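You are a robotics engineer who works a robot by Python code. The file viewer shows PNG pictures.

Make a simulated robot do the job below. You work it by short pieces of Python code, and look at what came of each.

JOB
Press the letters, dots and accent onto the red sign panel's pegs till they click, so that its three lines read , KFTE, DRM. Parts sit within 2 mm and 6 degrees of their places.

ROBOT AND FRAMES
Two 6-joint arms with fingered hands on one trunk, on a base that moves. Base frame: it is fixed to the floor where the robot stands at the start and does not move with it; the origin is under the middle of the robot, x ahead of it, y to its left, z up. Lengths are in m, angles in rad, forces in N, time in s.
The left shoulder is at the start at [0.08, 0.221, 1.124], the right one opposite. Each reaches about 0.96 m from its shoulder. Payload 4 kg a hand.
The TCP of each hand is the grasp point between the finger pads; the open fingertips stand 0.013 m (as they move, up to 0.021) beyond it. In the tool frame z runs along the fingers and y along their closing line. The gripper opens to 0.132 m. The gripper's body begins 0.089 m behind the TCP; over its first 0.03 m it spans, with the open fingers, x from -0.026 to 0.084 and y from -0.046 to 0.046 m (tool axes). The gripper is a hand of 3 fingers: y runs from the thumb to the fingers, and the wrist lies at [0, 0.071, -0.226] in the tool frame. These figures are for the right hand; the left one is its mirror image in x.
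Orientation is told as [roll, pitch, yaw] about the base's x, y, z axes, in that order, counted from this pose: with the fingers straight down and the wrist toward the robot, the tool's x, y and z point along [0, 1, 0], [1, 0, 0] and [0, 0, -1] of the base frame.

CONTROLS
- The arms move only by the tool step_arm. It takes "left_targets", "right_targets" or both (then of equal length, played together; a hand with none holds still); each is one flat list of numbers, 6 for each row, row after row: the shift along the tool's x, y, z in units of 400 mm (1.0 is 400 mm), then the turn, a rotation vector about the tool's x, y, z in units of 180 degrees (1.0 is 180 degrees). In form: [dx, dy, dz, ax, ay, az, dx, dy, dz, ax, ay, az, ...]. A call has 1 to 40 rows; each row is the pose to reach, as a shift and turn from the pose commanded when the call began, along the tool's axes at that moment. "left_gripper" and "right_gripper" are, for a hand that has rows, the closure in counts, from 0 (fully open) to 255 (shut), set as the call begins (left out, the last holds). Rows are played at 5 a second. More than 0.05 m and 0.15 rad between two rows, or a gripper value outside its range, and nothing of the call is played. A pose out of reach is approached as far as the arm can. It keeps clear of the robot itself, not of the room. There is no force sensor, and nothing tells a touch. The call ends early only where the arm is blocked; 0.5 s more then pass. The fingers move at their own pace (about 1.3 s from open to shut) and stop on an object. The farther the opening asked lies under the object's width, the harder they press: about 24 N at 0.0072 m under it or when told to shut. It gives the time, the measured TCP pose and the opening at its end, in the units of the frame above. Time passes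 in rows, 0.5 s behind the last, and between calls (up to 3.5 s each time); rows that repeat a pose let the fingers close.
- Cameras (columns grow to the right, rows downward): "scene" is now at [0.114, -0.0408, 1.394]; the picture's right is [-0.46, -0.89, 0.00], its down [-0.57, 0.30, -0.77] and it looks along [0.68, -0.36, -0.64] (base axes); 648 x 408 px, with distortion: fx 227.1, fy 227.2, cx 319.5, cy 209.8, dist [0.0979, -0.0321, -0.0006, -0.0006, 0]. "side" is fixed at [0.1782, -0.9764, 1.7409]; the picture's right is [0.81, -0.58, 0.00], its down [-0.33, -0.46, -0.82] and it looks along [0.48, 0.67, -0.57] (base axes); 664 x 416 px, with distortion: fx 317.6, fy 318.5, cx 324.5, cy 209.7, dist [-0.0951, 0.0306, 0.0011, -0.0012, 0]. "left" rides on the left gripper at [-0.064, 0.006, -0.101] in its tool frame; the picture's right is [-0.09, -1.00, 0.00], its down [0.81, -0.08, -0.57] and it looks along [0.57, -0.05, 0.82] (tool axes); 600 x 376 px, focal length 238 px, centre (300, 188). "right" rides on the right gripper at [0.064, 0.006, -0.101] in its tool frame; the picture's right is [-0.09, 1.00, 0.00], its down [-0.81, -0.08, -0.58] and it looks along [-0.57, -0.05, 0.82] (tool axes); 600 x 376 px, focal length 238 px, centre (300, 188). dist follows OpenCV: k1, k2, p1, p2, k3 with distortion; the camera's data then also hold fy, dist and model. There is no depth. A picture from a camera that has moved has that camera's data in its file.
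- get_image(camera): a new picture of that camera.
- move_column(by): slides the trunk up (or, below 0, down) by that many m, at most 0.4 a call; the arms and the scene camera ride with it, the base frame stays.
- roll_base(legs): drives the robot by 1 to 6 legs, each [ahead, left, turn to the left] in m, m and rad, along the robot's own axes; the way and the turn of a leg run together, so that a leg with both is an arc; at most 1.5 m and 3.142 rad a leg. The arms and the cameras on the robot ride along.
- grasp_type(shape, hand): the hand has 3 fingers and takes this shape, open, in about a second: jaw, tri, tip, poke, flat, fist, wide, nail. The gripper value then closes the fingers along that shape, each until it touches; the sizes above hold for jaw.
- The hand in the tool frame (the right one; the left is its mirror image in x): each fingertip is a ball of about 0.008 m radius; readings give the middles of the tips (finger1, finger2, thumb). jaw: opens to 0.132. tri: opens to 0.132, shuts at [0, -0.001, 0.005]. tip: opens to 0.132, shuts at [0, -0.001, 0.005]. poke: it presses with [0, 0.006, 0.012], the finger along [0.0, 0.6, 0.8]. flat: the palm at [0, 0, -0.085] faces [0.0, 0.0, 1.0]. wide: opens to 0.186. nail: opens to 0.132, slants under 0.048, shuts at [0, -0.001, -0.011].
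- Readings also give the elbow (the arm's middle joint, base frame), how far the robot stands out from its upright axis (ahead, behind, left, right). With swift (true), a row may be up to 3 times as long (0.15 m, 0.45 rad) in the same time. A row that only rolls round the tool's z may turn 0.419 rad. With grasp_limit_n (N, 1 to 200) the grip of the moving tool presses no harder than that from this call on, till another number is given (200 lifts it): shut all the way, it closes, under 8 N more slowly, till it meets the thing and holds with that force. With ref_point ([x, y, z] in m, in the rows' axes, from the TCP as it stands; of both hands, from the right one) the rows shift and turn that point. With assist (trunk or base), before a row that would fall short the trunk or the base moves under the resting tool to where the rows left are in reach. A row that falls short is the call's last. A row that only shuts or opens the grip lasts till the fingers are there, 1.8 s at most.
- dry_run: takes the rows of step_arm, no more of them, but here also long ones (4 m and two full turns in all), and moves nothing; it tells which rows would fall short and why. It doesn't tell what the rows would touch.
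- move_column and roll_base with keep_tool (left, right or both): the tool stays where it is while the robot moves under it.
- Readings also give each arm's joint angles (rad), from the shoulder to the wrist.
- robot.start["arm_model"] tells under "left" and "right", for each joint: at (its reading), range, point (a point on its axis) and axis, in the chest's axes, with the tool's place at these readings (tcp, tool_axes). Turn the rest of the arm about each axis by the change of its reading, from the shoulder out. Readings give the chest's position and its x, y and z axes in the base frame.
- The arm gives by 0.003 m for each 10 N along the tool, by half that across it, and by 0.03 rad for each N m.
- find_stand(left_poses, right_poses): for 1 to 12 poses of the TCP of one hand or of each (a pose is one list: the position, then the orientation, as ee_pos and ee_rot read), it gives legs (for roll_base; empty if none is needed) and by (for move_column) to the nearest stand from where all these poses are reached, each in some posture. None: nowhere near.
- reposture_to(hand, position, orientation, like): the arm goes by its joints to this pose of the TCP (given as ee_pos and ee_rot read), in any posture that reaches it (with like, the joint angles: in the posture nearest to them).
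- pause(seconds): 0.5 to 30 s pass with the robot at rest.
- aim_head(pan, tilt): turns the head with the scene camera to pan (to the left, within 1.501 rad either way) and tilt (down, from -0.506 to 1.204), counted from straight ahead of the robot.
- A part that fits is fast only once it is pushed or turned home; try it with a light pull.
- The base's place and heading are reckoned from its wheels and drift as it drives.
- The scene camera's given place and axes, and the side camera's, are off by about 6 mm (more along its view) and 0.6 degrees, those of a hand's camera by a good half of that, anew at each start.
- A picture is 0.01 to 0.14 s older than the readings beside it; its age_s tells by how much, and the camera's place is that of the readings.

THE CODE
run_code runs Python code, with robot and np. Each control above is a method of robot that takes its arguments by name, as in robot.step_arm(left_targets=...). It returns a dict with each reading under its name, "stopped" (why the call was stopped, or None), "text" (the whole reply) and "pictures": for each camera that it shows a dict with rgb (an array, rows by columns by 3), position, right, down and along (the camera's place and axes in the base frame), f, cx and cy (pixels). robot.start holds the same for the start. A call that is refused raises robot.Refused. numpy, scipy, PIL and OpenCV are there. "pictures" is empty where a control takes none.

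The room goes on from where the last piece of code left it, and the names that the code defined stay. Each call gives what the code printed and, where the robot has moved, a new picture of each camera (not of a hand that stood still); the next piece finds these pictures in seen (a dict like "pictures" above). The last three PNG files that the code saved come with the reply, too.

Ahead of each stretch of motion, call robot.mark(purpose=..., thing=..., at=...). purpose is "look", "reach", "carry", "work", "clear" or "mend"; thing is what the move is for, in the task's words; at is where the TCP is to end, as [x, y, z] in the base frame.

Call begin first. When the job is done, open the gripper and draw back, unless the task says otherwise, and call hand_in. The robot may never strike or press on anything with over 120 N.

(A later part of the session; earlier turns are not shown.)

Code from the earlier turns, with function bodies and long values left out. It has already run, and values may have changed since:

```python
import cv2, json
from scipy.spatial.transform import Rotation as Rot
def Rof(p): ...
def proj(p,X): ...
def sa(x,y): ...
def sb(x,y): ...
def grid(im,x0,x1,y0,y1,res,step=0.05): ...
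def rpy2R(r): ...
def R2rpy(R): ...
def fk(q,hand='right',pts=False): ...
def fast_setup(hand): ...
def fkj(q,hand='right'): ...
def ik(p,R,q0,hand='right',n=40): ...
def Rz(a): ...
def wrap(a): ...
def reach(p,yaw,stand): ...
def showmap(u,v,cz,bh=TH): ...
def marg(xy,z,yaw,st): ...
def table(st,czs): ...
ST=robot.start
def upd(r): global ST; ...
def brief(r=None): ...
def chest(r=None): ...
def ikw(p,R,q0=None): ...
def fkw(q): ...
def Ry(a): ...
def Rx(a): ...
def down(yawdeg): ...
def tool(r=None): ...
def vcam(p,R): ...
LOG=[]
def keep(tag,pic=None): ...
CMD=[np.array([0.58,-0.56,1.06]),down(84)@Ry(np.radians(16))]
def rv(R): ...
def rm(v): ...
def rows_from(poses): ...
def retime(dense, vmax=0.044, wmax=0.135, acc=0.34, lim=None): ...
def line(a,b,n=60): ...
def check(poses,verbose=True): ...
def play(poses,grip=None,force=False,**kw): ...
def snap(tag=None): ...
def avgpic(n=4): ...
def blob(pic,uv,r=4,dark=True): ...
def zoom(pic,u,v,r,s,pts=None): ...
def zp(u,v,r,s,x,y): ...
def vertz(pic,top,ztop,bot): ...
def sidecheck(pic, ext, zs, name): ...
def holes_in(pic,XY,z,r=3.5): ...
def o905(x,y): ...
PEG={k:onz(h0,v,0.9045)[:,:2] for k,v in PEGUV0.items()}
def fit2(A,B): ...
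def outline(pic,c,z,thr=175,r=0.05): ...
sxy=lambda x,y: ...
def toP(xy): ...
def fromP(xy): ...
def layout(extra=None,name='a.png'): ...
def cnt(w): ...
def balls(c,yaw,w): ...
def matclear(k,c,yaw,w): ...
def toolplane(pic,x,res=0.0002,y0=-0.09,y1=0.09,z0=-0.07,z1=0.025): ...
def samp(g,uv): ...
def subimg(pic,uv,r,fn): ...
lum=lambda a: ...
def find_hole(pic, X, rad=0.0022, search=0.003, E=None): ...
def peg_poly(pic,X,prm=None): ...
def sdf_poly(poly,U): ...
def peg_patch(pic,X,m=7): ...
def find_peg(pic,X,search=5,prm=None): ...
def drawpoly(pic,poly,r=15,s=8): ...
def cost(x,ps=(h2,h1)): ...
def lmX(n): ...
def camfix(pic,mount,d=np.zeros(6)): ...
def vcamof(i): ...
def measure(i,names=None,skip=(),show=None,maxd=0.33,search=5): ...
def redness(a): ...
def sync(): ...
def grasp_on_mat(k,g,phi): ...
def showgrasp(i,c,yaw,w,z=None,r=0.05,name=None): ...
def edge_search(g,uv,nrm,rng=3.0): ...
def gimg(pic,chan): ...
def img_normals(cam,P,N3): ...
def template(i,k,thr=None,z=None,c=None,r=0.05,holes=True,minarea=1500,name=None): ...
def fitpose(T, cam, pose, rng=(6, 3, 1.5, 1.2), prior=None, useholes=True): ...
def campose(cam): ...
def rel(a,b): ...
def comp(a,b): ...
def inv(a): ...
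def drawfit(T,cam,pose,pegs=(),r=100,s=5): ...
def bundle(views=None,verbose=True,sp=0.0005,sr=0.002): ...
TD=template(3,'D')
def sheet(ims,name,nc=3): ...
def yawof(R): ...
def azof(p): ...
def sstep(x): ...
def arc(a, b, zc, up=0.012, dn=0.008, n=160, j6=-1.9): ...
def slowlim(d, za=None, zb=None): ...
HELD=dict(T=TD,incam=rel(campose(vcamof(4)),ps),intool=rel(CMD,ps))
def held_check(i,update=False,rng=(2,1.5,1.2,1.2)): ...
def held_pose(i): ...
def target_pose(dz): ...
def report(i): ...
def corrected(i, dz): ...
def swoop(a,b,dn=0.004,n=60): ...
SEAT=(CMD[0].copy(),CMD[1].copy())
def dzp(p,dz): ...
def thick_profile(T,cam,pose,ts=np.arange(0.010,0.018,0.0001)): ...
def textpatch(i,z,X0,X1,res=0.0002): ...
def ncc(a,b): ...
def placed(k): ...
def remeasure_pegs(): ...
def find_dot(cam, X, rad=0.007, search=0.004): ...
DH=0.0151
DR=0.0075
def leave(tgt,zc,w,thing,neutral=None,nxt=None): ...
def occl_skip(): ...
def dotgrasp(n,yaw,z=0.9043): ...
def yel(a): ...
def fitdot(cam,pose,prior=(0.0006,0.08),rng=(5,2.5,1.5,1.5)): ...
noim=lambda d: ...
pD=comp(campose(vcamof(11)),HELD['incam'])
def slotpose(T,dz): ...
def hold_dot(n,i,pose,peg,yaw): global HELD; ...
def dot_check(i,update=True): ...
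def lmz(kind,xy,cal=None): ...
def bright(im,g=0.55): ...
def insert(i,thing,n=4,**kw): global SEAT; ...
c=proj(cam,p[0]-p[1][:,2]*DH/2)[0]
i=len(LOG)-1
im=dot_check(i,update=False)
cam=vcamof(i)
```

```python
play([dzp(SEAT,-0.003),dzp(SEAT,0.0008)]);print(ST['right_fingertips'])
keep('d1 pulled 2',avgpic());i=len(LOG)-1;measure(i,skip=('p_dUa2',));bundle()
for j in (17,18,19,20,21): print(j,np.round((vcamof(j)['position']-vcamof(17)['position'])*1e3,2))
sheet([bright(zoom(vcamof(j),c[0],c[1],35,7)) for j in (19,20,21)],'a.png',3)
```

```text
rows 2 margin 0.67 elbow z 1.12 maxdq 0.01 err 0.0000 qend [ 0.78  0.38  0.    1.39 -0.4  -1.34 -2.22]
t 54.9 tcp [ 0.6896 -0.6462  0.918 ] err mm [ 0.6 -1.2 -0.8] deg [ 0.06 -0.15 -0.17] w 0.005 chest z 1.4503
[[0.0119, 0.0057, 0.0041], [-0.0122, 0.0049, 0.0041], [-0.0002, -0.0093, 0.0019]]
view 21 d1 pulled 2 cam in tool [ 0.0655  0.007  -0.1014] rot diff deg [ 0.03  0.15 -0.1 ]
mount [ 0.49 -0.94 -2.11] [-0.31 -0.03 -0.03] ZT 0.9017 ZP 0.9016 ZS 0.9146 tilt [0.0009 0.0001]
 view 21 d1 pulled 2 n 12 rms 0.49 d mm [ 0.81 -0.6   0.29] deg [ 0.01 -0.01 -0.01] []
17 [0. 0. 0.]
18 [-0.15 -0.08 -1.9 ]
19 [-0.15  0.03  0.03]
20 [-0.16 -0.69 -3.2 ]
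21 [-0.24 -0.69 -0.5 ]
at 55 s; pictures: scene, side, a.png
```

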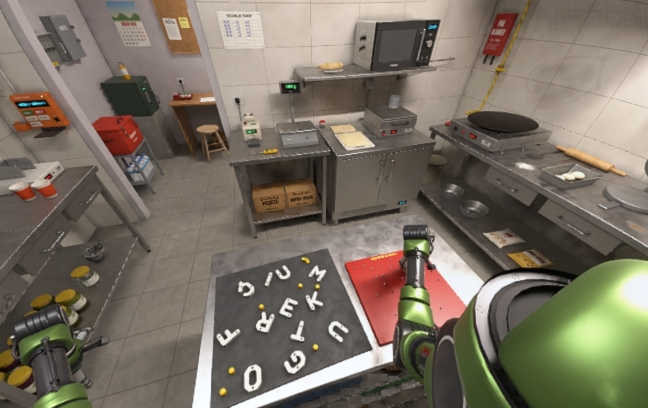

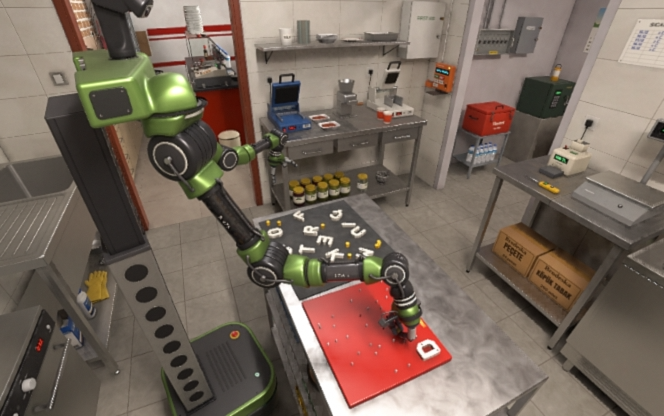

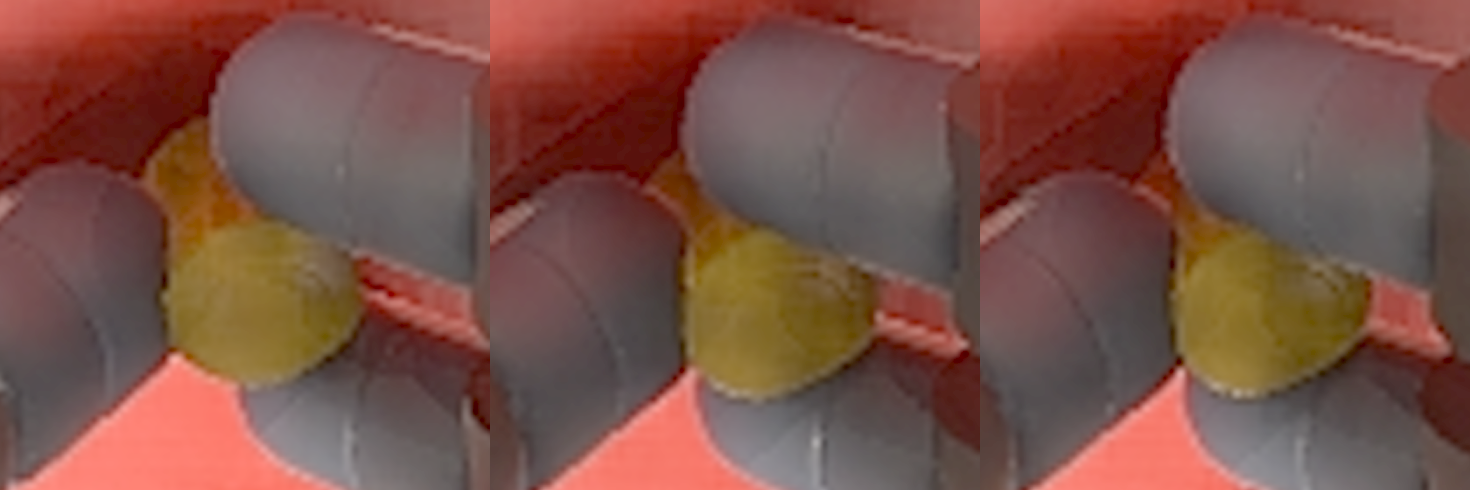

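```python
cz={0:1.06,1:1.07,2:.945,3:.8988,4:.9037,5:.9517,6:.92944,8:.9154,9:.9104,10:.9059,11:.9192,12:.945,13:.9043,14:.9043,15:.93271,16:.9308,17:.9180,18:.9125,19:.9197,20:.9085,21:.9188}
CTm=np.mean([v['R'].T@(v['pic']['position']-v['p']) for v in LOG],0);CRm=Rot.from_matrix([Rof(v['pic'])@v['R'] for v in LOG]).mean().as_matrix();print(CTm)
def tool_of(i):
    c=camfix(LOG[i]['pic'],np.zeros(6),LOG[i].get('d',np.zeros(6)));R=Rof(c).T@CRm
    return c['position']-R@CTm,R
for i,z in cz.items():
    p,R=tool_of(i);print(i,LOG[i]['tag'].ljust(16),'seen z %.4f'%p[2],'seen-cmd %.2f'%((p[2]-z)*1e3),'read-cmd %.2f'%((LOG[i]['p'][2]-z)*1e3),'q',LOG[i]['q'][[1,3,5]])
```

```text
[ 0.06466055  0.00609807 -0.10138806]
0 panel survey     seen z 1.0599 seen-cmd -0.12 read-cmd -0.80 q [ 0.264  1.962 -1.899]
1 mat survey       seen z 1.0710 seen-cmd 0.97 read-cmd 0.30 q [ 0.192  2.121 -1.866]
2 over D           seen z 0.9450 seen-cmd -0.05 read-cmd -0.70 q [-0.003  1.963 -1.342]
3 at D             seen z 0.9021 seen-cmd 3.26 read-cmd 3.60 q [-0.024  1.859 -1.222]
4 D gripped        seen z 0.9036 seen-cmd -0.06 read-cmd 0.50 q [-0.026  1.866 -1.229]
5 D near pegs      seen z 0.9517 seen-cmd 0.04 read-cmd -0.10 q [ 0.7    0.962 -1.353]
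6 D over pegs      seen z 0.9292 seen-cmd -0.29 read-cmd -0.34 q [ 0.663  0.958 -1.264]
8 D lowered        seen z 0.9168 seen-cmd 1.38 read-cmd 1.90 q [ 0.665  0.918 -1.234]
9 D pressed        seen z 0.9165 seen-cmd 6.12 read-cmd 6.40 q [ 0.668  0.904 -1.225]
10 D pressed 2      seen z 0.9163 seen-cmd 10.36 read-cmd 10.60 q [ 0.672  0.895 -1.218]
11 D pulled         seen z 0.9171 seen-cmd -2.08 read-cmd -1.20 q [ 0.658  0.934 -1.237]
12 over d1          seen z 0.9449 seen-cmd -0.12 read-cmd -0.40 q [-0.36   2.286 -1.428]
13 at d1            seen z 0.9044 seen-cmd 0.09 read-cmd -0.90 q [-0.379  2.18  -1.316]
14 d1 gripped       seen z 0.9041 seen-cmd -0.19 read-cmd -1.10 q [-0.379  2.18  -1.314]
15 d1 over peg      seen z 0.9322 seen-cmd -0.49 read-cmd -1.21 q [ 0.344  1.482 -1.335]
16 d1 over peg 2    seen z 0.9305 seen-cmd -0.29 read-cmd 0.70 q [ 0.382  1.435 -1.379]
17 d1 lowered       seen z 0.9187 seen-cmd 0.73 read-cmd 0.30 q [ 0.377  1.407 -1.347]
18 d1 pressed       seen z 0.9170 seen-cmd 4.55 read-cmd 4.40 q [ 0.375  1.4   -1.335]
19 d1 pulled        seen z 0.9187 seen-cmd -0.96 read-cmd 0.00 q [ 0.375  1.41  -1.349]
20 d1 pressed 2     seen z 0.9156 seen-cmd 7.06 read-cmd 7.60 q [ 0.379  1.391 -1.332]
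21 d1 pulled 2      seen z 0.9182 seen-cmd -0.61 read-cmd -0.80 q [ 0.375  1.408 -1.347]
at 55 s; pictures: none, as the robot has not moved
```

```python
def keep(tag,pic=None):
    pic=pic or seen['right'];p,R=tool()
    LOG.append(dict(tag=tag,pic=pic,p=p,R=R,q=np.array(ST['right_joint angles']),chest=chest(),w=ST['right_gripper_width'],tips=np.array(ST['right_fingertips']),cmd=(CMD[0].copy(),CMD[1].copy())))
    return pic
def look(tag,skip=(),show=None,n=4):
    keep(tag,avgpic(n));i=len(LOG)-1;measure(i,skip=skip,show=show);bundle(verbose=False)
    p,R=tool_of(i);v=LOG[i];e=np.concatenate(list(v['res'].values())) if v['obs'] else np.zeros(1)
    print('view',i,tag,'n',len(v['obs']),'rms %.2f'%np.sqrt((e**2).mean()),'seen-cmd mm',np.round((p-CMD[0])*1e3,2),'deg',np.round(np.degrees(rv(R@CMD[1].T)),2),[n for n,x in v.get('res',{}).items() if np.abs(x).max()>2.5])
    return i
def dotpose(xy,ztop,yaw,tilt=5.0,depth=0.0042):
    R=down(yaw)@Rx(np.radians(-tilt))
    return (np.array([*xy,ztop-depth])-R@[0,0.0022,0.0038],R)
R=dotpose((0,0),0,85)[1];print('thumb/finger z',(R@[0,-.0112,.0026])[2],(R@[0,.0088,.005])[2])
DSEAT=target_pose(0)[0][2];print(DSEAT)
g=dotpose(PEG['dUa2'][0],DSEAT+0.0005,85);print(g[0],CMD[0])
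robot.mark(purpose='mend',thing='a dot',at=g[0].tolist())
play(line(CMD,g,4)[1:],grip=cnt(0.014));print(ST['right_fingertips'])
i=look('d1 released',skip=('p_dUa2',))
cam=vcamof(i)
for dz in (0,0.001,0.002):
    p1,inf=fitdot(cam,(target_pose(dz)[0],np.eye(3)),prior=(0,0.02));print(dz,np.round((p1[0][:2]-PEG['dUa2'][0])*1e3,2),np.round(np.degrees(rv(p1[1])),1),noim(inf))
c=proj(cam,p1[0]-[0,0,DH/2])[0]
sheet([bright(inf['im']),bright(zoom(cam,c[0],c[1],35,7))],'a.png',2)
```

```text
thumb/finger z -0.0035662505338123103 -0.004214002954279337
0.9178894326979256
[ 0.69217141 -0.64545877  0.91778323] [ 0.68902006 -0.64499082  0.91883518]
rows 3 margin 0.63 elbow z 1.12 maxdq 0.03 err 0.0000 qend [ 0.74  0.42  0.    1.33 -0.48 -1.38 -2.22]
t 56.1 tcp [ 0.6936 -0.6452  0.9185] err mm [1.4 0.3 0.7] deg [-0.02 -0.06  0.08] w 0.0139 chest z 1.4515
[[0.0124, 0.012, 0.0046], [-0.0123, 0.0104, 0.0038], [0.0005, -0.0135, 0.0018]]
view 22 d1 released n 11 rms 0.43 seen-cmd mm [ 0.34 -0.05  0.2 ] deg [ 0.17 -0.18  0.14] []
0 [ 4.12 -0.5 ] [-0.3 14.2 -0.1] {'top': 44, 'side': 17, 'mad': 0.26, 'bias': np.float64(0.99)}
0.001 [ 3.44 -0.51] [-0.  13.6  0. ] {'top': 45, 'side': 18, 'mad': 0.23, 'bias': np.float64(0.8)}
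0.002 [ 2.75 -0.49] [ 0.3 13.2  0.3] {'top': 44, 'side': 21, 'mad': 0.23, 'bias': np.float64(0.65)}
at 56 s; pictures: scene, right, side, a.png
```

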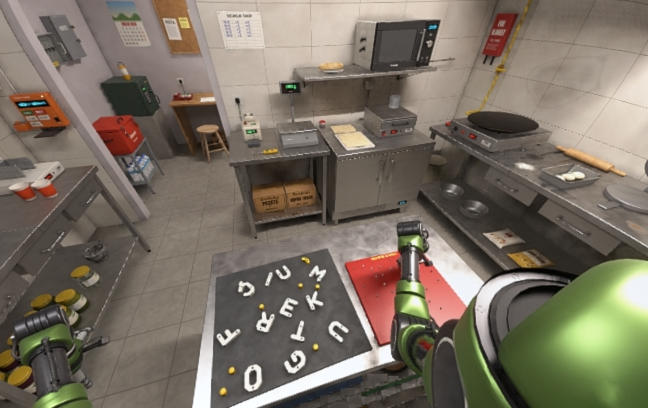

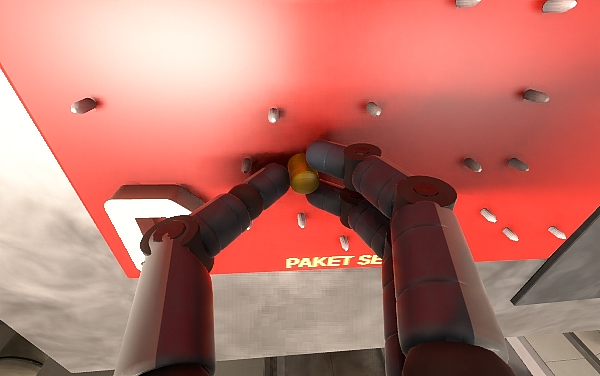

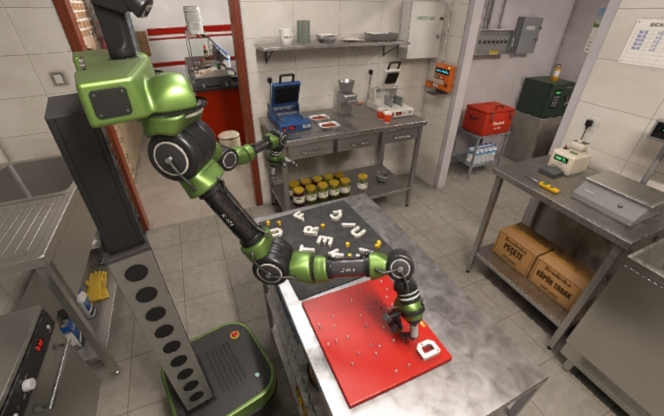

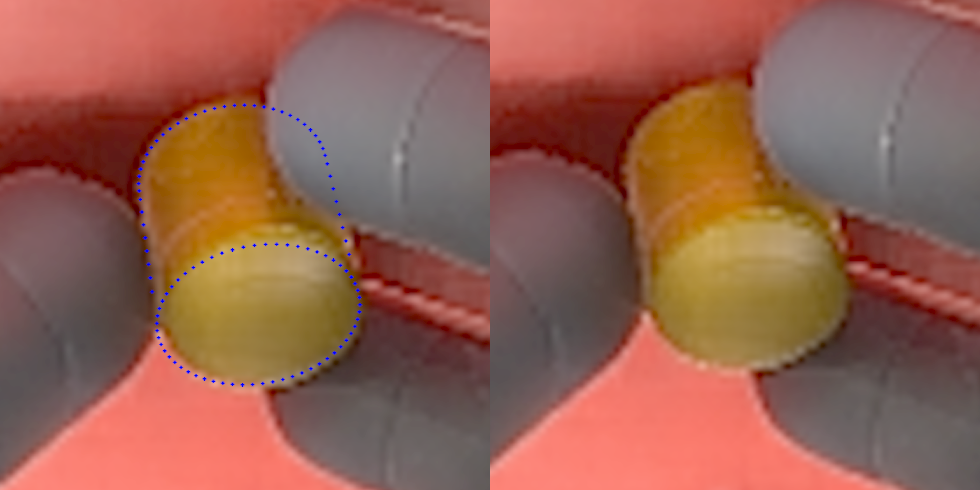

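```python
def dotover(cam,pose,c=None,r=35,s=7):
    t,R=pose;c=proj(cam,t-R[:,2]*DH/2)[0] if c is None else c;im=bright(zoom(cam,c[0],c[1],r,s))
    an=np.linspace(0,2*np.pi,40,endpoint=False);D=np.c_[np.cos(an),np.sin(an),0*an]
    for P,col in ((DR*D,(0,0,255)),(DR*D-[0,0,DH],(0,255,255))):
        for x in (proj(cam,P@R.T+t)-c+r)*s*16: cv2.circle(im,(int(x[0]),int(x[1])),18,col,-1,cv2.LINE_AA,4)
    return im
h=avgpic();print(np.abs(h['rgb'].astype(int)-LOG[22]['pic']['rgb']).mean())
sheet([dotover(cam,(target_pose(dz)[0],np.eye(3)),c) for dz in (-0.001,0.001,0.003)]+[dotover(vcamof(j),(target_pose(0)[0],np.eye(3))) for j in (17,18,20)],'a.png')
print(ST['text'])
```

```text
1.9318587470449173
clock: 56.1
left_ee_pos: [0.9137, 0.4281, 0.9245]
left_ee_rot: [0.185, -0.467, -0.045]
left_gripper_width: 0.132
left_shape: jaw
left_fingertips: [[-0.0115, 0.0742, 0.0045], [0.012, 0.074, 0.0048], [-0.0002, -0.0754, 0.0034]]
left_joint angles: [0.311, 0.632, 0.0, 1.004, -0.22, -1.805, -0.284]
left_elbow: [0.5421, 0.2852, 1.1733]
right_ee_pos: [0.6936, -0.6452, 0.9185]
right_ee_rot: [-0.001, -0.087, 1.485]
right_gripper_width: 0.0139
right_shape: tri
right_fingertips: [[0.0124, 0.012, 0.0046], [-0.0123, 0.0104, 0.0038], [0.0005, -0.0135, 0.0018]]
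right_joint angles: [0.745, 0.415, 0.0, 1.346, -0.476, -1.379, -2.227]
right_elbow: [0.4396, -0.3615, 1.1233]
right joints allow a turn about the tool's z of: [1.396, -0.698]
trunk travel left (down, up): [-0.704, 0.136]
robot x, y, heading: [0.2241, -0.0158, 0.004]
stands out: [0.769, 0.29, 0.465, 0.694]
chest position: [0.2274, -0.0157, 1.4515]
chest axes: [[1.0, 0.0001, -0.0029], [-0.0001, 1.0, 0.0004], [0.0029, -0.0004, 1.0]]
head pan, tilt: [-0.482, 0.693]
at 56 s; pictures: a.png
```

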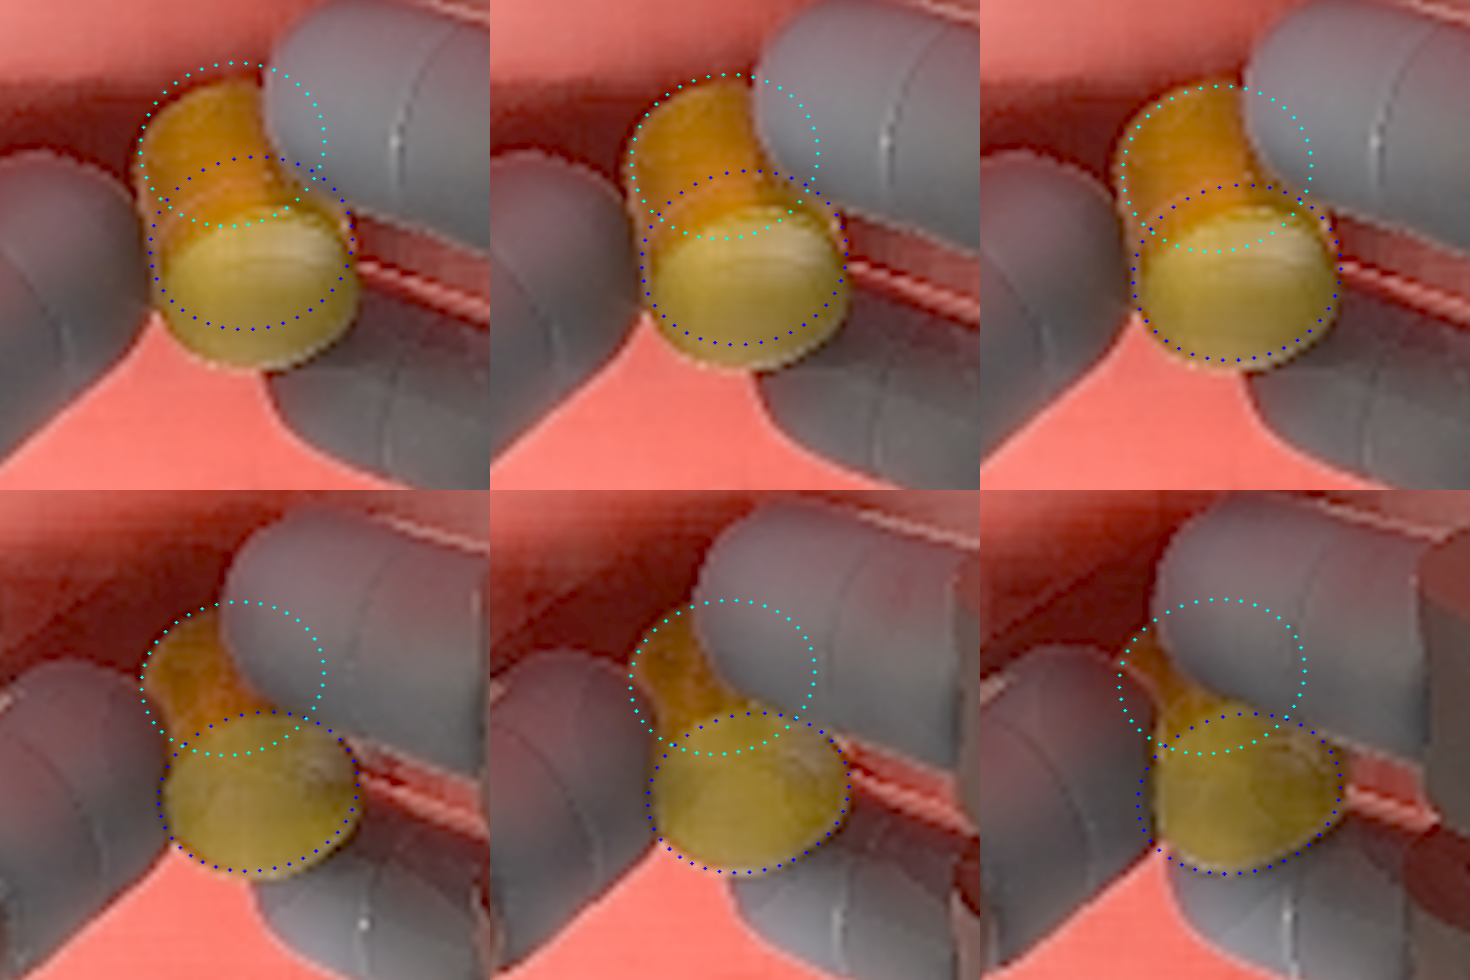

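```python
play([(CMD[0].copy(),CMD[1].copy())],grip=cnt(0.0195));print(ST['right_fingertips'])
i=look('d1 released 2',skip=('p_dUa2',));cam=vcamof(i)
sheet([dotover(cam,(target_pose(dz)[0],np.eye(3)),c) for dz in (0,0.001,0.002)],'a.png')
```

```text
rows 1 margin 0.63 elbow z 1.12 maxdq 0.02 err 0.0000 qend [ 0.74  0.42  0.    1.33 -0.48 -1.37 -2.22]
t 57.2 tcp [ 0.6933 -0.6455  0.9185] err mm [ 1.1 -0.   0.7] deg [-0.02 -0.06  0.08] w 0.0207 chest z 1.4515
[[0.0118, 0.0185, 0.0047], [-0.0122, 0.0185, 0.0052], [-0.0001, -0.0181, 0.0047]]
view 23 d1 released 2 n 11 rms 0.38 seen-cmd mm [ 0.25 -0.12  0.13] deg [ 0.16 -0.16  0.13] []
at 57 s; pictures: scene, right, side, a.png
```

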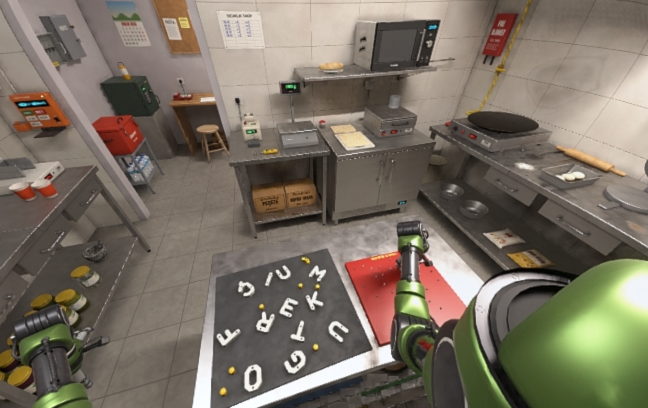

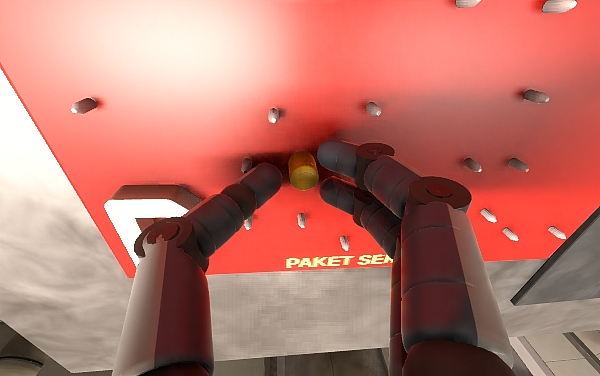

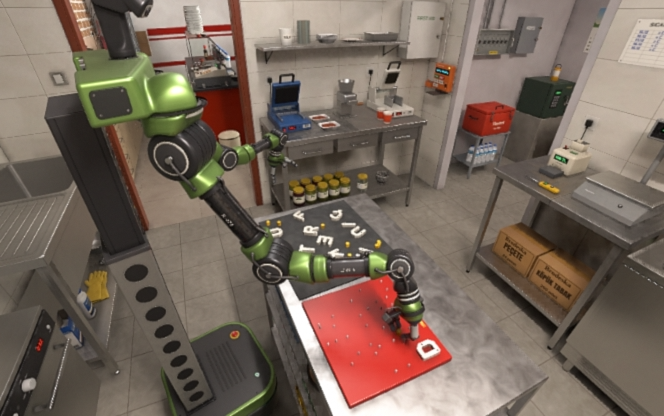

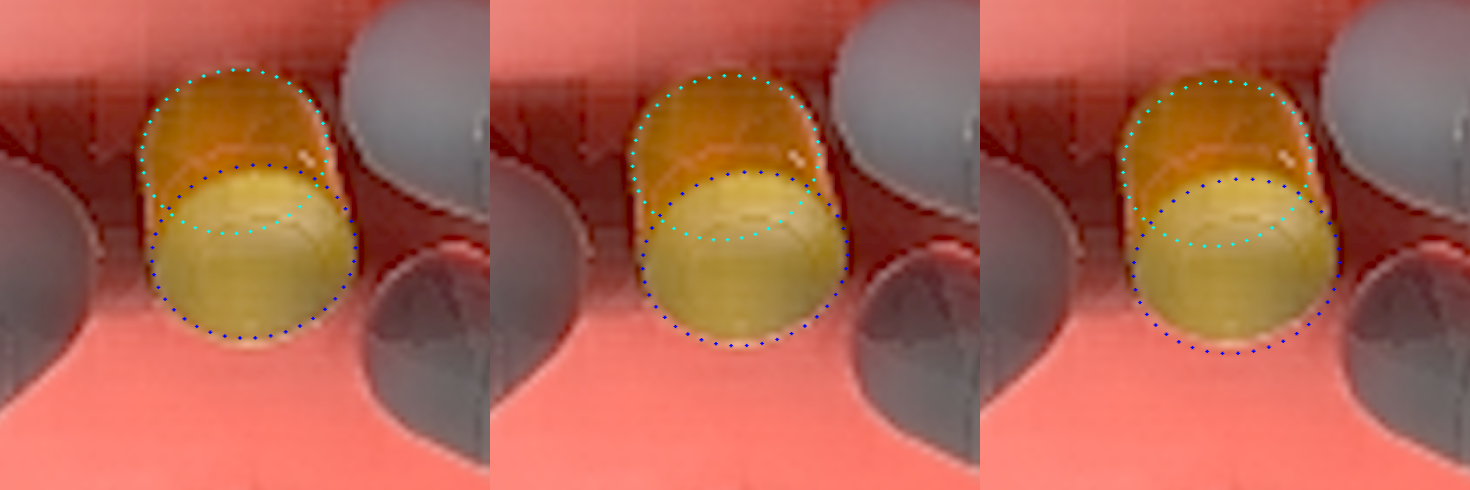

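```python
pD=comp(campose(vcamof(11)),rel(campose(vcamof(11)),pD))
ims=[]
for j in (17,23):
    cam=vcamof(j);ps,info=fitpose(TD,cam,pD,rng=(3,2,1.5,1.2),prior=(0.0005,0.003),useholes=False);print(j,np.round(ps[0],4),np.round(np.degrees(rv(ps[1]@pD[1].T)),2),info)
    c=proj(cam,ps[0]+[-0.03,0,-0.006])[0];im=zoom(cam,c[0],c[1],50,7);im2=im.copy()
    P=np.c_[TD['P'],np.zeros(len(TD['P']))]@ps[1].T+ps[0]
    for z,col in ((ps[0][2],(0,255,0)),(ps[0][2]-0.0131,(0,0,255)),(lmz('peg',ps[0][:2])-.0055,(0,255,255))):
        for x in (proj(cam,np.c_[P[:,:2],np.full(len(P),z)])[::2]-c+50)*7*16: cv2.circle(im2,(int(x[0]),int(x[1])),16,col,-1,cv2.LINE_AA,4)
    ims+=[bright(im,.7),bright(im2,.7)]
sheet(ims,'a.png',2)
cam=vcamof(5);p5=fitpose(TD,cam,comp(campose(cam),rel(campose(vcamof(11)),pD)),rng=(4,2,1.5,1.2))[0]
c=proj(cam,p5[0]+[-0.03,0,-0.006])[0];im=zoom(cam,c[0],c[1],50,10);P=np.c_[TD['P'],np.zeros(len(TD['P']))]
im2=im.copy()
for t,col in ((0,(0,255,0)),(0.0131,(0,0,255)),(0.0144,(0,255,255))):
    for x in (proj(cam,(P-[0,0,t])@p5[1].T+p5[0])[::3]-c+50)*10*16: cv2.circle(im2,(int(x[0]),int(x[1])),16,col,-1,cv2.LINE_AA,4)
sheet([bright(im,.7)[250:750],bright(im2,.7)[250:750]],'b.png',1)
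```

```text
17 [ 0.7237 -0.7332  0.9158] [-0.03  0.06  0.05] {'n': 147, 'inl': 132, 'mad': 0.145, 'bias': 0.1, 'holes': 0, 'herr': []}
23 [ 0.724  -0.7334  0.9153] [ 0.2  -0.16  0.2 ] {'n': 133, 'inl': 126, 'mad': 0.133, 'bias': 0.17, 'holes': 0, 'herr': []}
at 57 s; pictures: a.png, b.png
```

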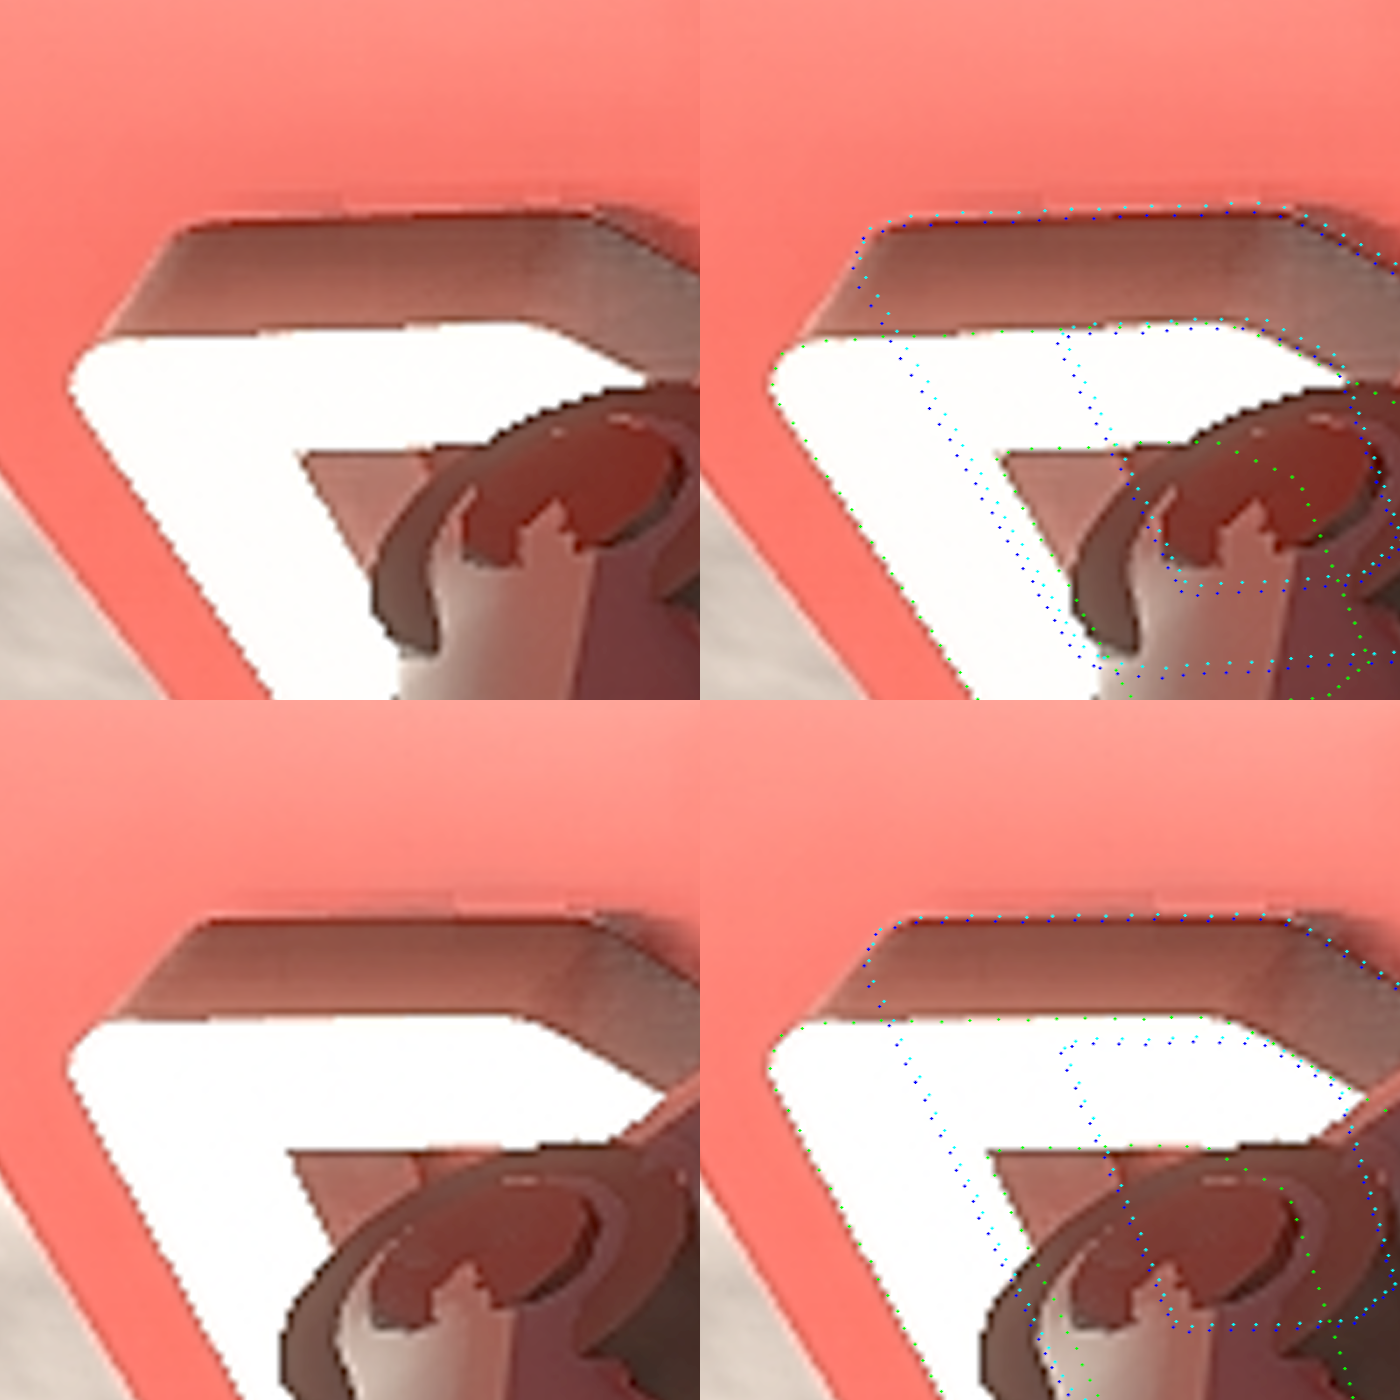

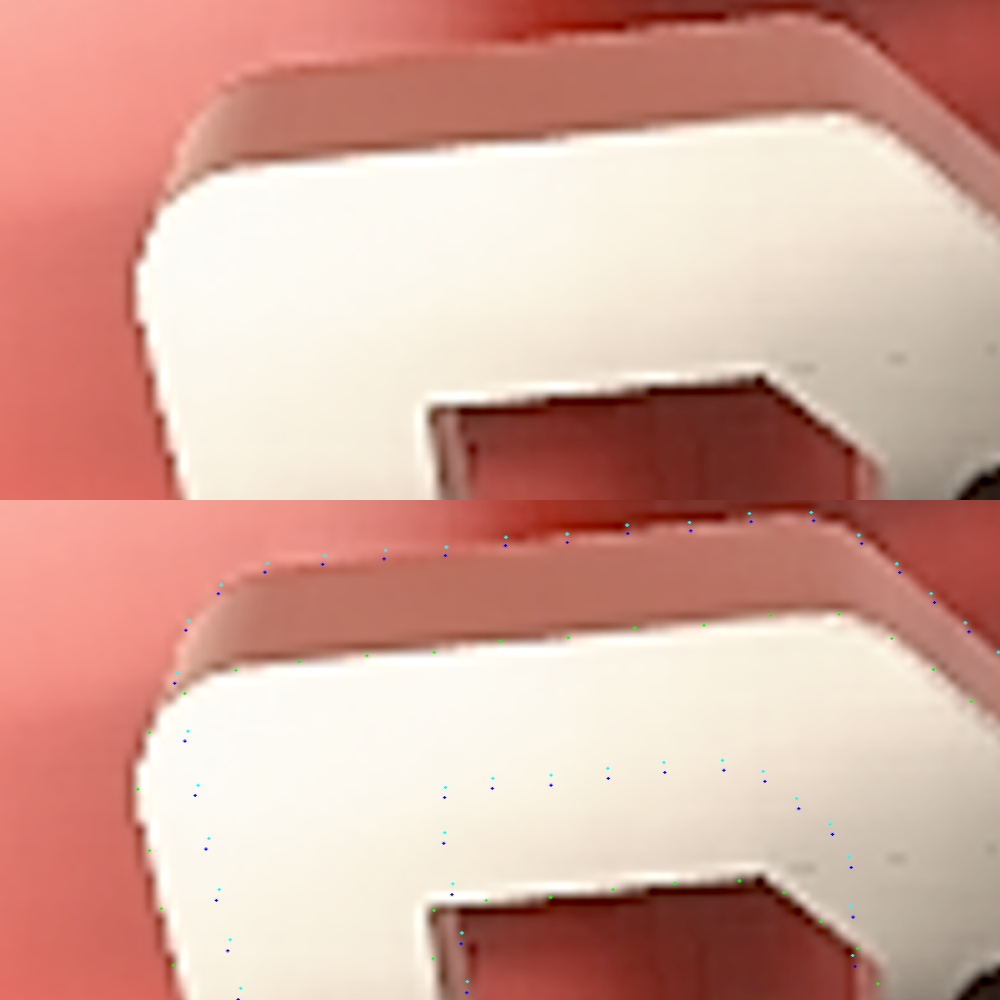

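```python
robot.mark(purpose='mend',thing='a dot',at=(CMD[0]+[0,0,0.0145]).tolist())
play([(CMD[0].copy(),CMD[1].copy())],grip=255,grasp_limit_n=7);print(ST['right_fingertips'])
i0=look('d1 regripped',skip=('p_dUa2',))
HELD['incam']=rel(campose(vcamof(i0)),(target_pose(0.0003)[0],HELD['goal'](0)[1]))
base=(CMD[0].copy(),CMD[1].copy())
play([dzp(base,z) for z in (0.002,0.006,0.011,0.0145)]);print(ST['right_fingertips'])
i=look('d1 lifted',skip=('p_dUa2',));report(i)
sheet([dotover(vcamof(j),held_pose(j)) for j in (i0,i)],'a.png',2)
```

```text
rows 1 margin 0.63 elbow z 1.12 maxdq 0.02 err 0.0000 qend [ 0.74  0.42  0.    1.33 -0.48 -1.37 -2.22]
t 58.5 tcp [ 0.6931 -0.6441  0.9182] err mm [0.9 1.4 0.4] deg [-0.02 -0.06  0.08] w 0.007 chest z 1.4515
[[0.0115, 0.0133, 0.0052], [-0.0122, 0.0069, 0.0042], [0.0008, -0.0121, 0.0043]]
view 24 d1 regripped n 11 rms 0.29 seen-cmd mm [ 0.18 -0.31 -0.1 ] deg [ 0.17 -0.17  0.12] []
rows 4 margin 0.60 elbow z 1.12 maxdq 0.01 err 0.0000 qend [ 0.74  0.42  0.    1.37 -0.48 -1.41 -2.24]
t 59.9 tcp [ 0.6922 -0.6462  0.9326] err mm [ 0.  -0.7  0.3] deg [-0.02 -0.06  0.08] w 0.006 chest z 1.4515
[[0.0112, 0.0115, 0.005], [-0.0122, 0.0069, 0.0042], [0.0, -0.0113, 0.0041]]
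view 25 d1 lifted n 10 rms 0.33 seen-cmd mm [ 0.36 -0.4  -0.48] deg [ 0.16 -0.05  0.1 ] []
above seat 14.38 mm hole-peg xy mm [[0.09, -0.1]] tilt/yaw deg [-0.01  0.12 -0.01]
at 60 s; pictures: scene, right, side, a.png
```

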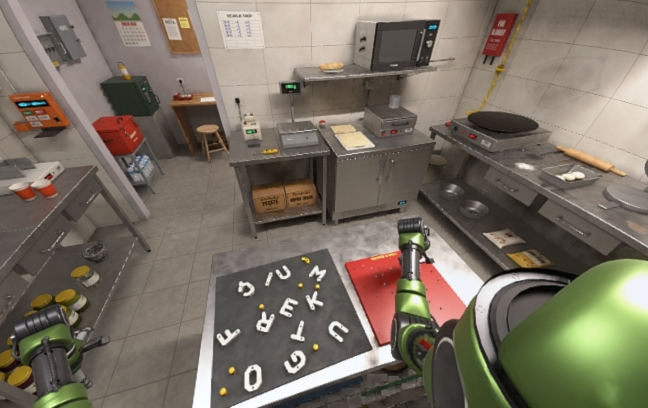

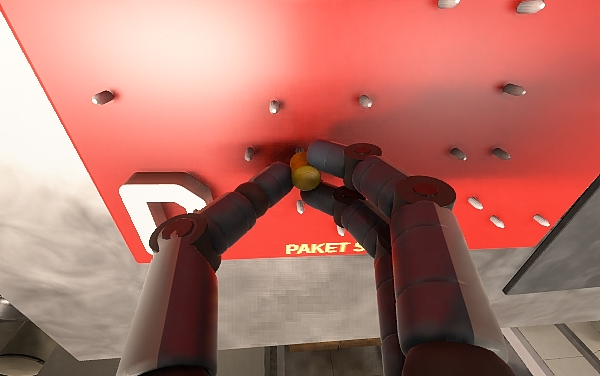

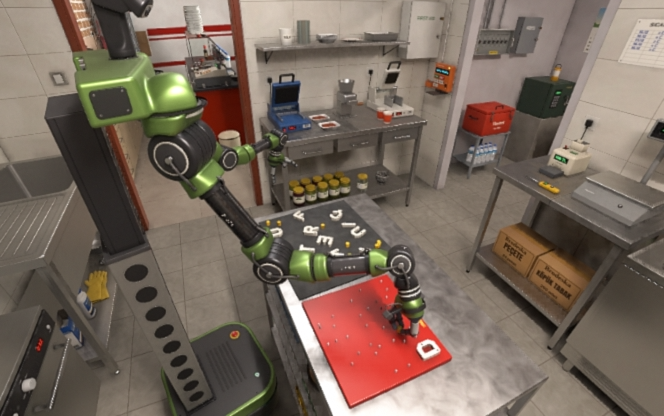

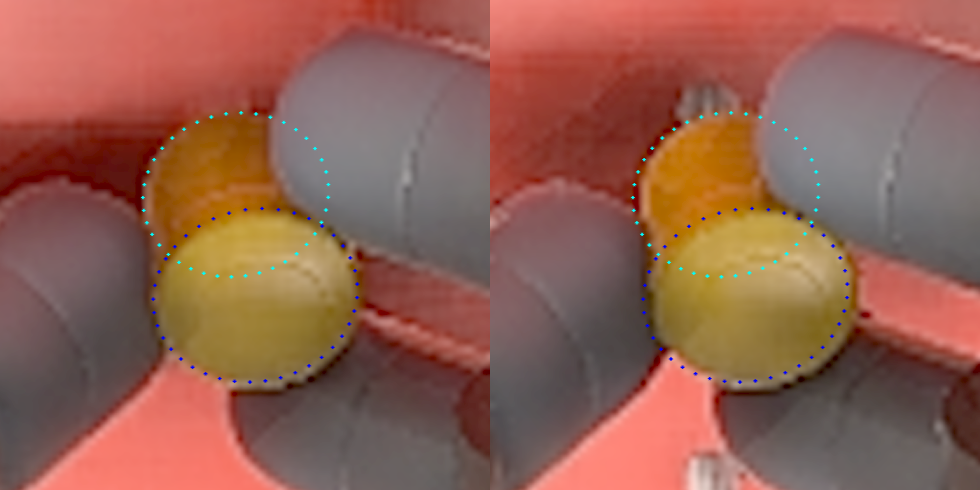

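```python
p=held_pose(25);HELD['incam']=rel(campose(vcamof(25)),(p[0]+CMD[1]@[-0.0002,0.0006,0],p[1]))
ims=[dotover(vcamof(25),held_pose(25))]
insert(25,'a dot');i=look('d1 lowered',skip=('p_dUa2',));report(i);ims.append(dotover(vcamof(i),(target_pose(0)[0],np.eye(3))))
play([dzp(SEAT,-0.0035),dzp(SEAT,-0.007)],grip=255,grasp_limit_n=11);print(ST['right_fingertips'])
i=look('d1 pressed',skip=('p_dUa2',));report(i);ims.append(dotover(vcamof(i),(target_pose(0)[0],np.eye(3))))
sheet(ims,'a.png')
```

```text
rows 5 margin 0.61 elbow z 1.12 maxdq 0.02 err 0.0000 qend [ 0.74  0.42  0.    1.33 -0.48 -1.37 -2.22]
t 61.4 tcp [ 0.6926 -0.6445  0.9174] err mm [ 0.8  1.4 -0.5] deg [-0.03  0.07  0.07] w 0.0065 chest z 1.4515
view 26 d1 lowered n 11 rms 0.24 seen-cmd mm [ 0.61 -0.11 -0.14] deg [ 0.11 -0.    0.08] []
above seat 0.35 mm hole-peg xy mm [[0.23, 0.25]] tilt/yaw deg [-0.05  0.05 -0.03]
rows 2 margin 0.64 elbow z 1.12 maxdq 0.02 err 0.0000 qend [ 0.74  0.42  0.    1.31 -0.48 -1.36 -2.21]
t 62.4 tcp [ 0.6931 -0.6483  0.9136] err mm [ 1.3 -2.4  2.7] deg [-0.27 -0.02  0.06] w 0.0067 chest z 1.4511
[[0.0126, 0.0121, 0.0043], [-0.0121, 0.0038, 0.0038], [0.0, -0.0086, 0.0026]]
view 27 d1 pressed n 10 rms 0.27 seen-cmd mm [ 0.44 -1.88  4.42] deg [-0.27 -0.17  0.07] []
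above seat -2.09 mm hole-peg xy mm [[0.12, -1.64]] tilt/yaw deg [-0.44 -0.12 -0.04]
at 62 s; pictures: scene, right, side, a.png
```

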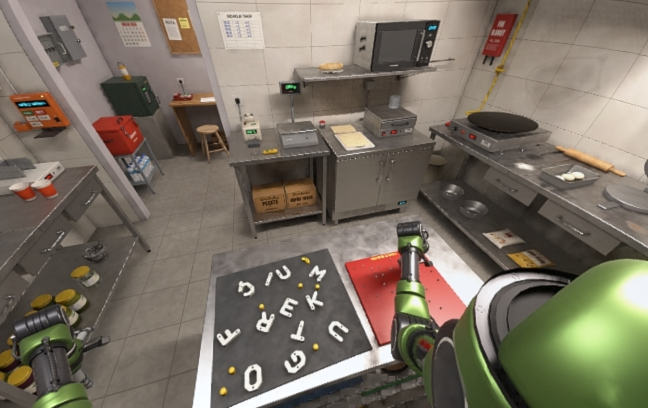

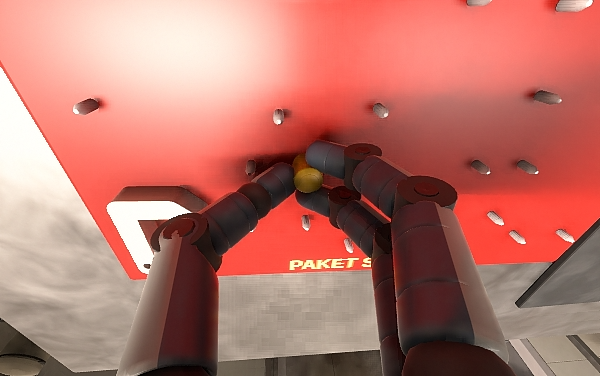

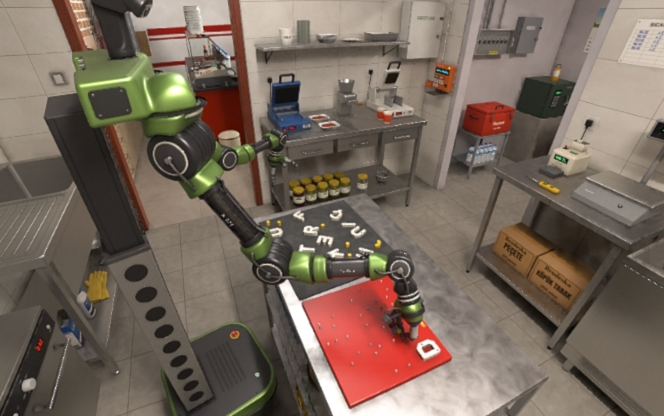

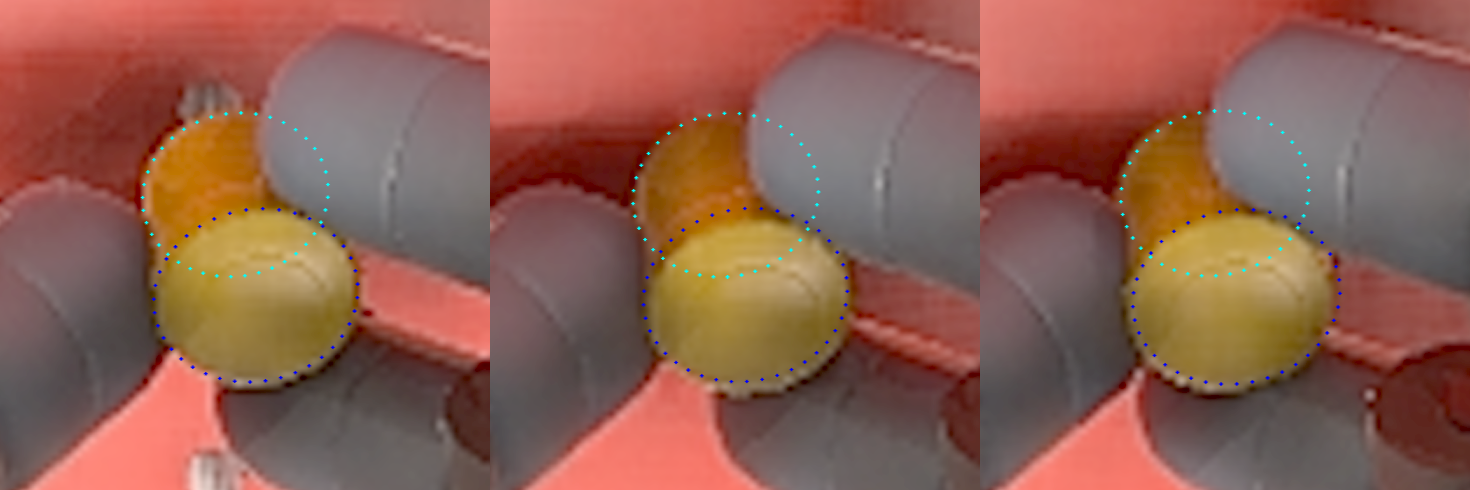

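```python
def dotpose(xy,ztop,yaw,tilt=4.0,depth=0.0045):
    R=down(yaw)@Rx(np.radians(-tilt))
    return (np.array([*xy,ztop-depth])-R@[-0.0017,0.0022,0.0043],R)
g=dotpose(PEG['dUa2'][0],DSEAT,85,tilt=5)
robot.mark(purpose='work',thing='a dot',at=(g[0]+[0,0,0.005]).tolist())
play([(CMD[0]*0.5+g[0]*0.5,g[1]),g],grip=cnt(0.0195));print(ST['right_fingertips'])
i0=look('d1 free',skip=('p_dUa2',))
play([g],grip=255,grasp_limit_n=2);print(ST['right_fingertips'])
i1=look('d1 light grip',skip=('p_dUa2',))
play([dzp(g,z) for z in (0.0015,0.003,0.005)]);print(ST['right_fingertips'])
i2=look('d1 light pull',skip=('p_dUa2',))
sheet([dotover(vcamof(j),(target_pose(0)[0],np.eye(3))) for j in (i0,i1,i2)],'a.png')
```

```text
rows 2 margin 0.63 elbow z 1.12 maxdq 0.01 err 0.0000 qend [ 0.74  0.42  0.    1.33 -0.48 -1.37 -2.22]
t 63.5 tcp [ 0.6916 -0.645   0.9168] err mm [ 1.2  0.3 -0.7] deg [ 0.02 -0.23  0.06] w 0.0237 chest z 1.4506
[[0.0116, 0.0188, 0.0047], [-0.0116, 0.0179, 0.0053], [0.0004, -0.0177, 0.0032]]
view 28 d1 free n 10 rms 0.34 seen-cmd mm [ 0.34  0.31 -0.4 ] deg [ 0.11 -0.13  0.11] []
rows 1 margin 0.63 elbow z 1.12 maxdq 0.02 err 0.0000 qend [ 0.74  0.42  0.    1.33 -0.48 -1.37 -2.22]
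t 64.7 tcp [ 0.691  -0.6465  0.917 ] err mm [ 0.6 -1.2 -0.5] deg [-0.03 -0.11  0.02] w 0.0052 chest z 1.4522
[[0.0118, 0.0101, 0.0048], [-0.0122, 0.0096, 0.0044], [-0.0002, -0.0122, 0.004]]
view 29 d1 light grip n 11 rms 0.24 seen-cmd mm [-0.   -0.87  0.06] deg [ 0.   -0.07  0.08] []
rows 3 margin 0.62 elbow z 1.12 maxdq 0.01 err 0.0000 qend [ 0.74  0.42  0.    1.34 -0.48 -1.38 -2.23]
t 65.9 tcp [ 0.6908 -0.6444  0.9229] err mm [0.4 0.9 0.4] deg [ 0.03 -0.12  0.07] w 0.0051 chest z 1.4522
[[0.0118, 0.0101, 0.0048], [-0.0122, 0.0096, 0.0044], [-0.0002, -0.0122, 0.004]]
view 30 d1 light pull n 11 rms 0.15 seen-cmd mm [ 0.36 -0.02 -0.03] deg [ 0.13 -0.06  0.1 ] []
at 66 s; pictures: scene, right, side, a.png
```

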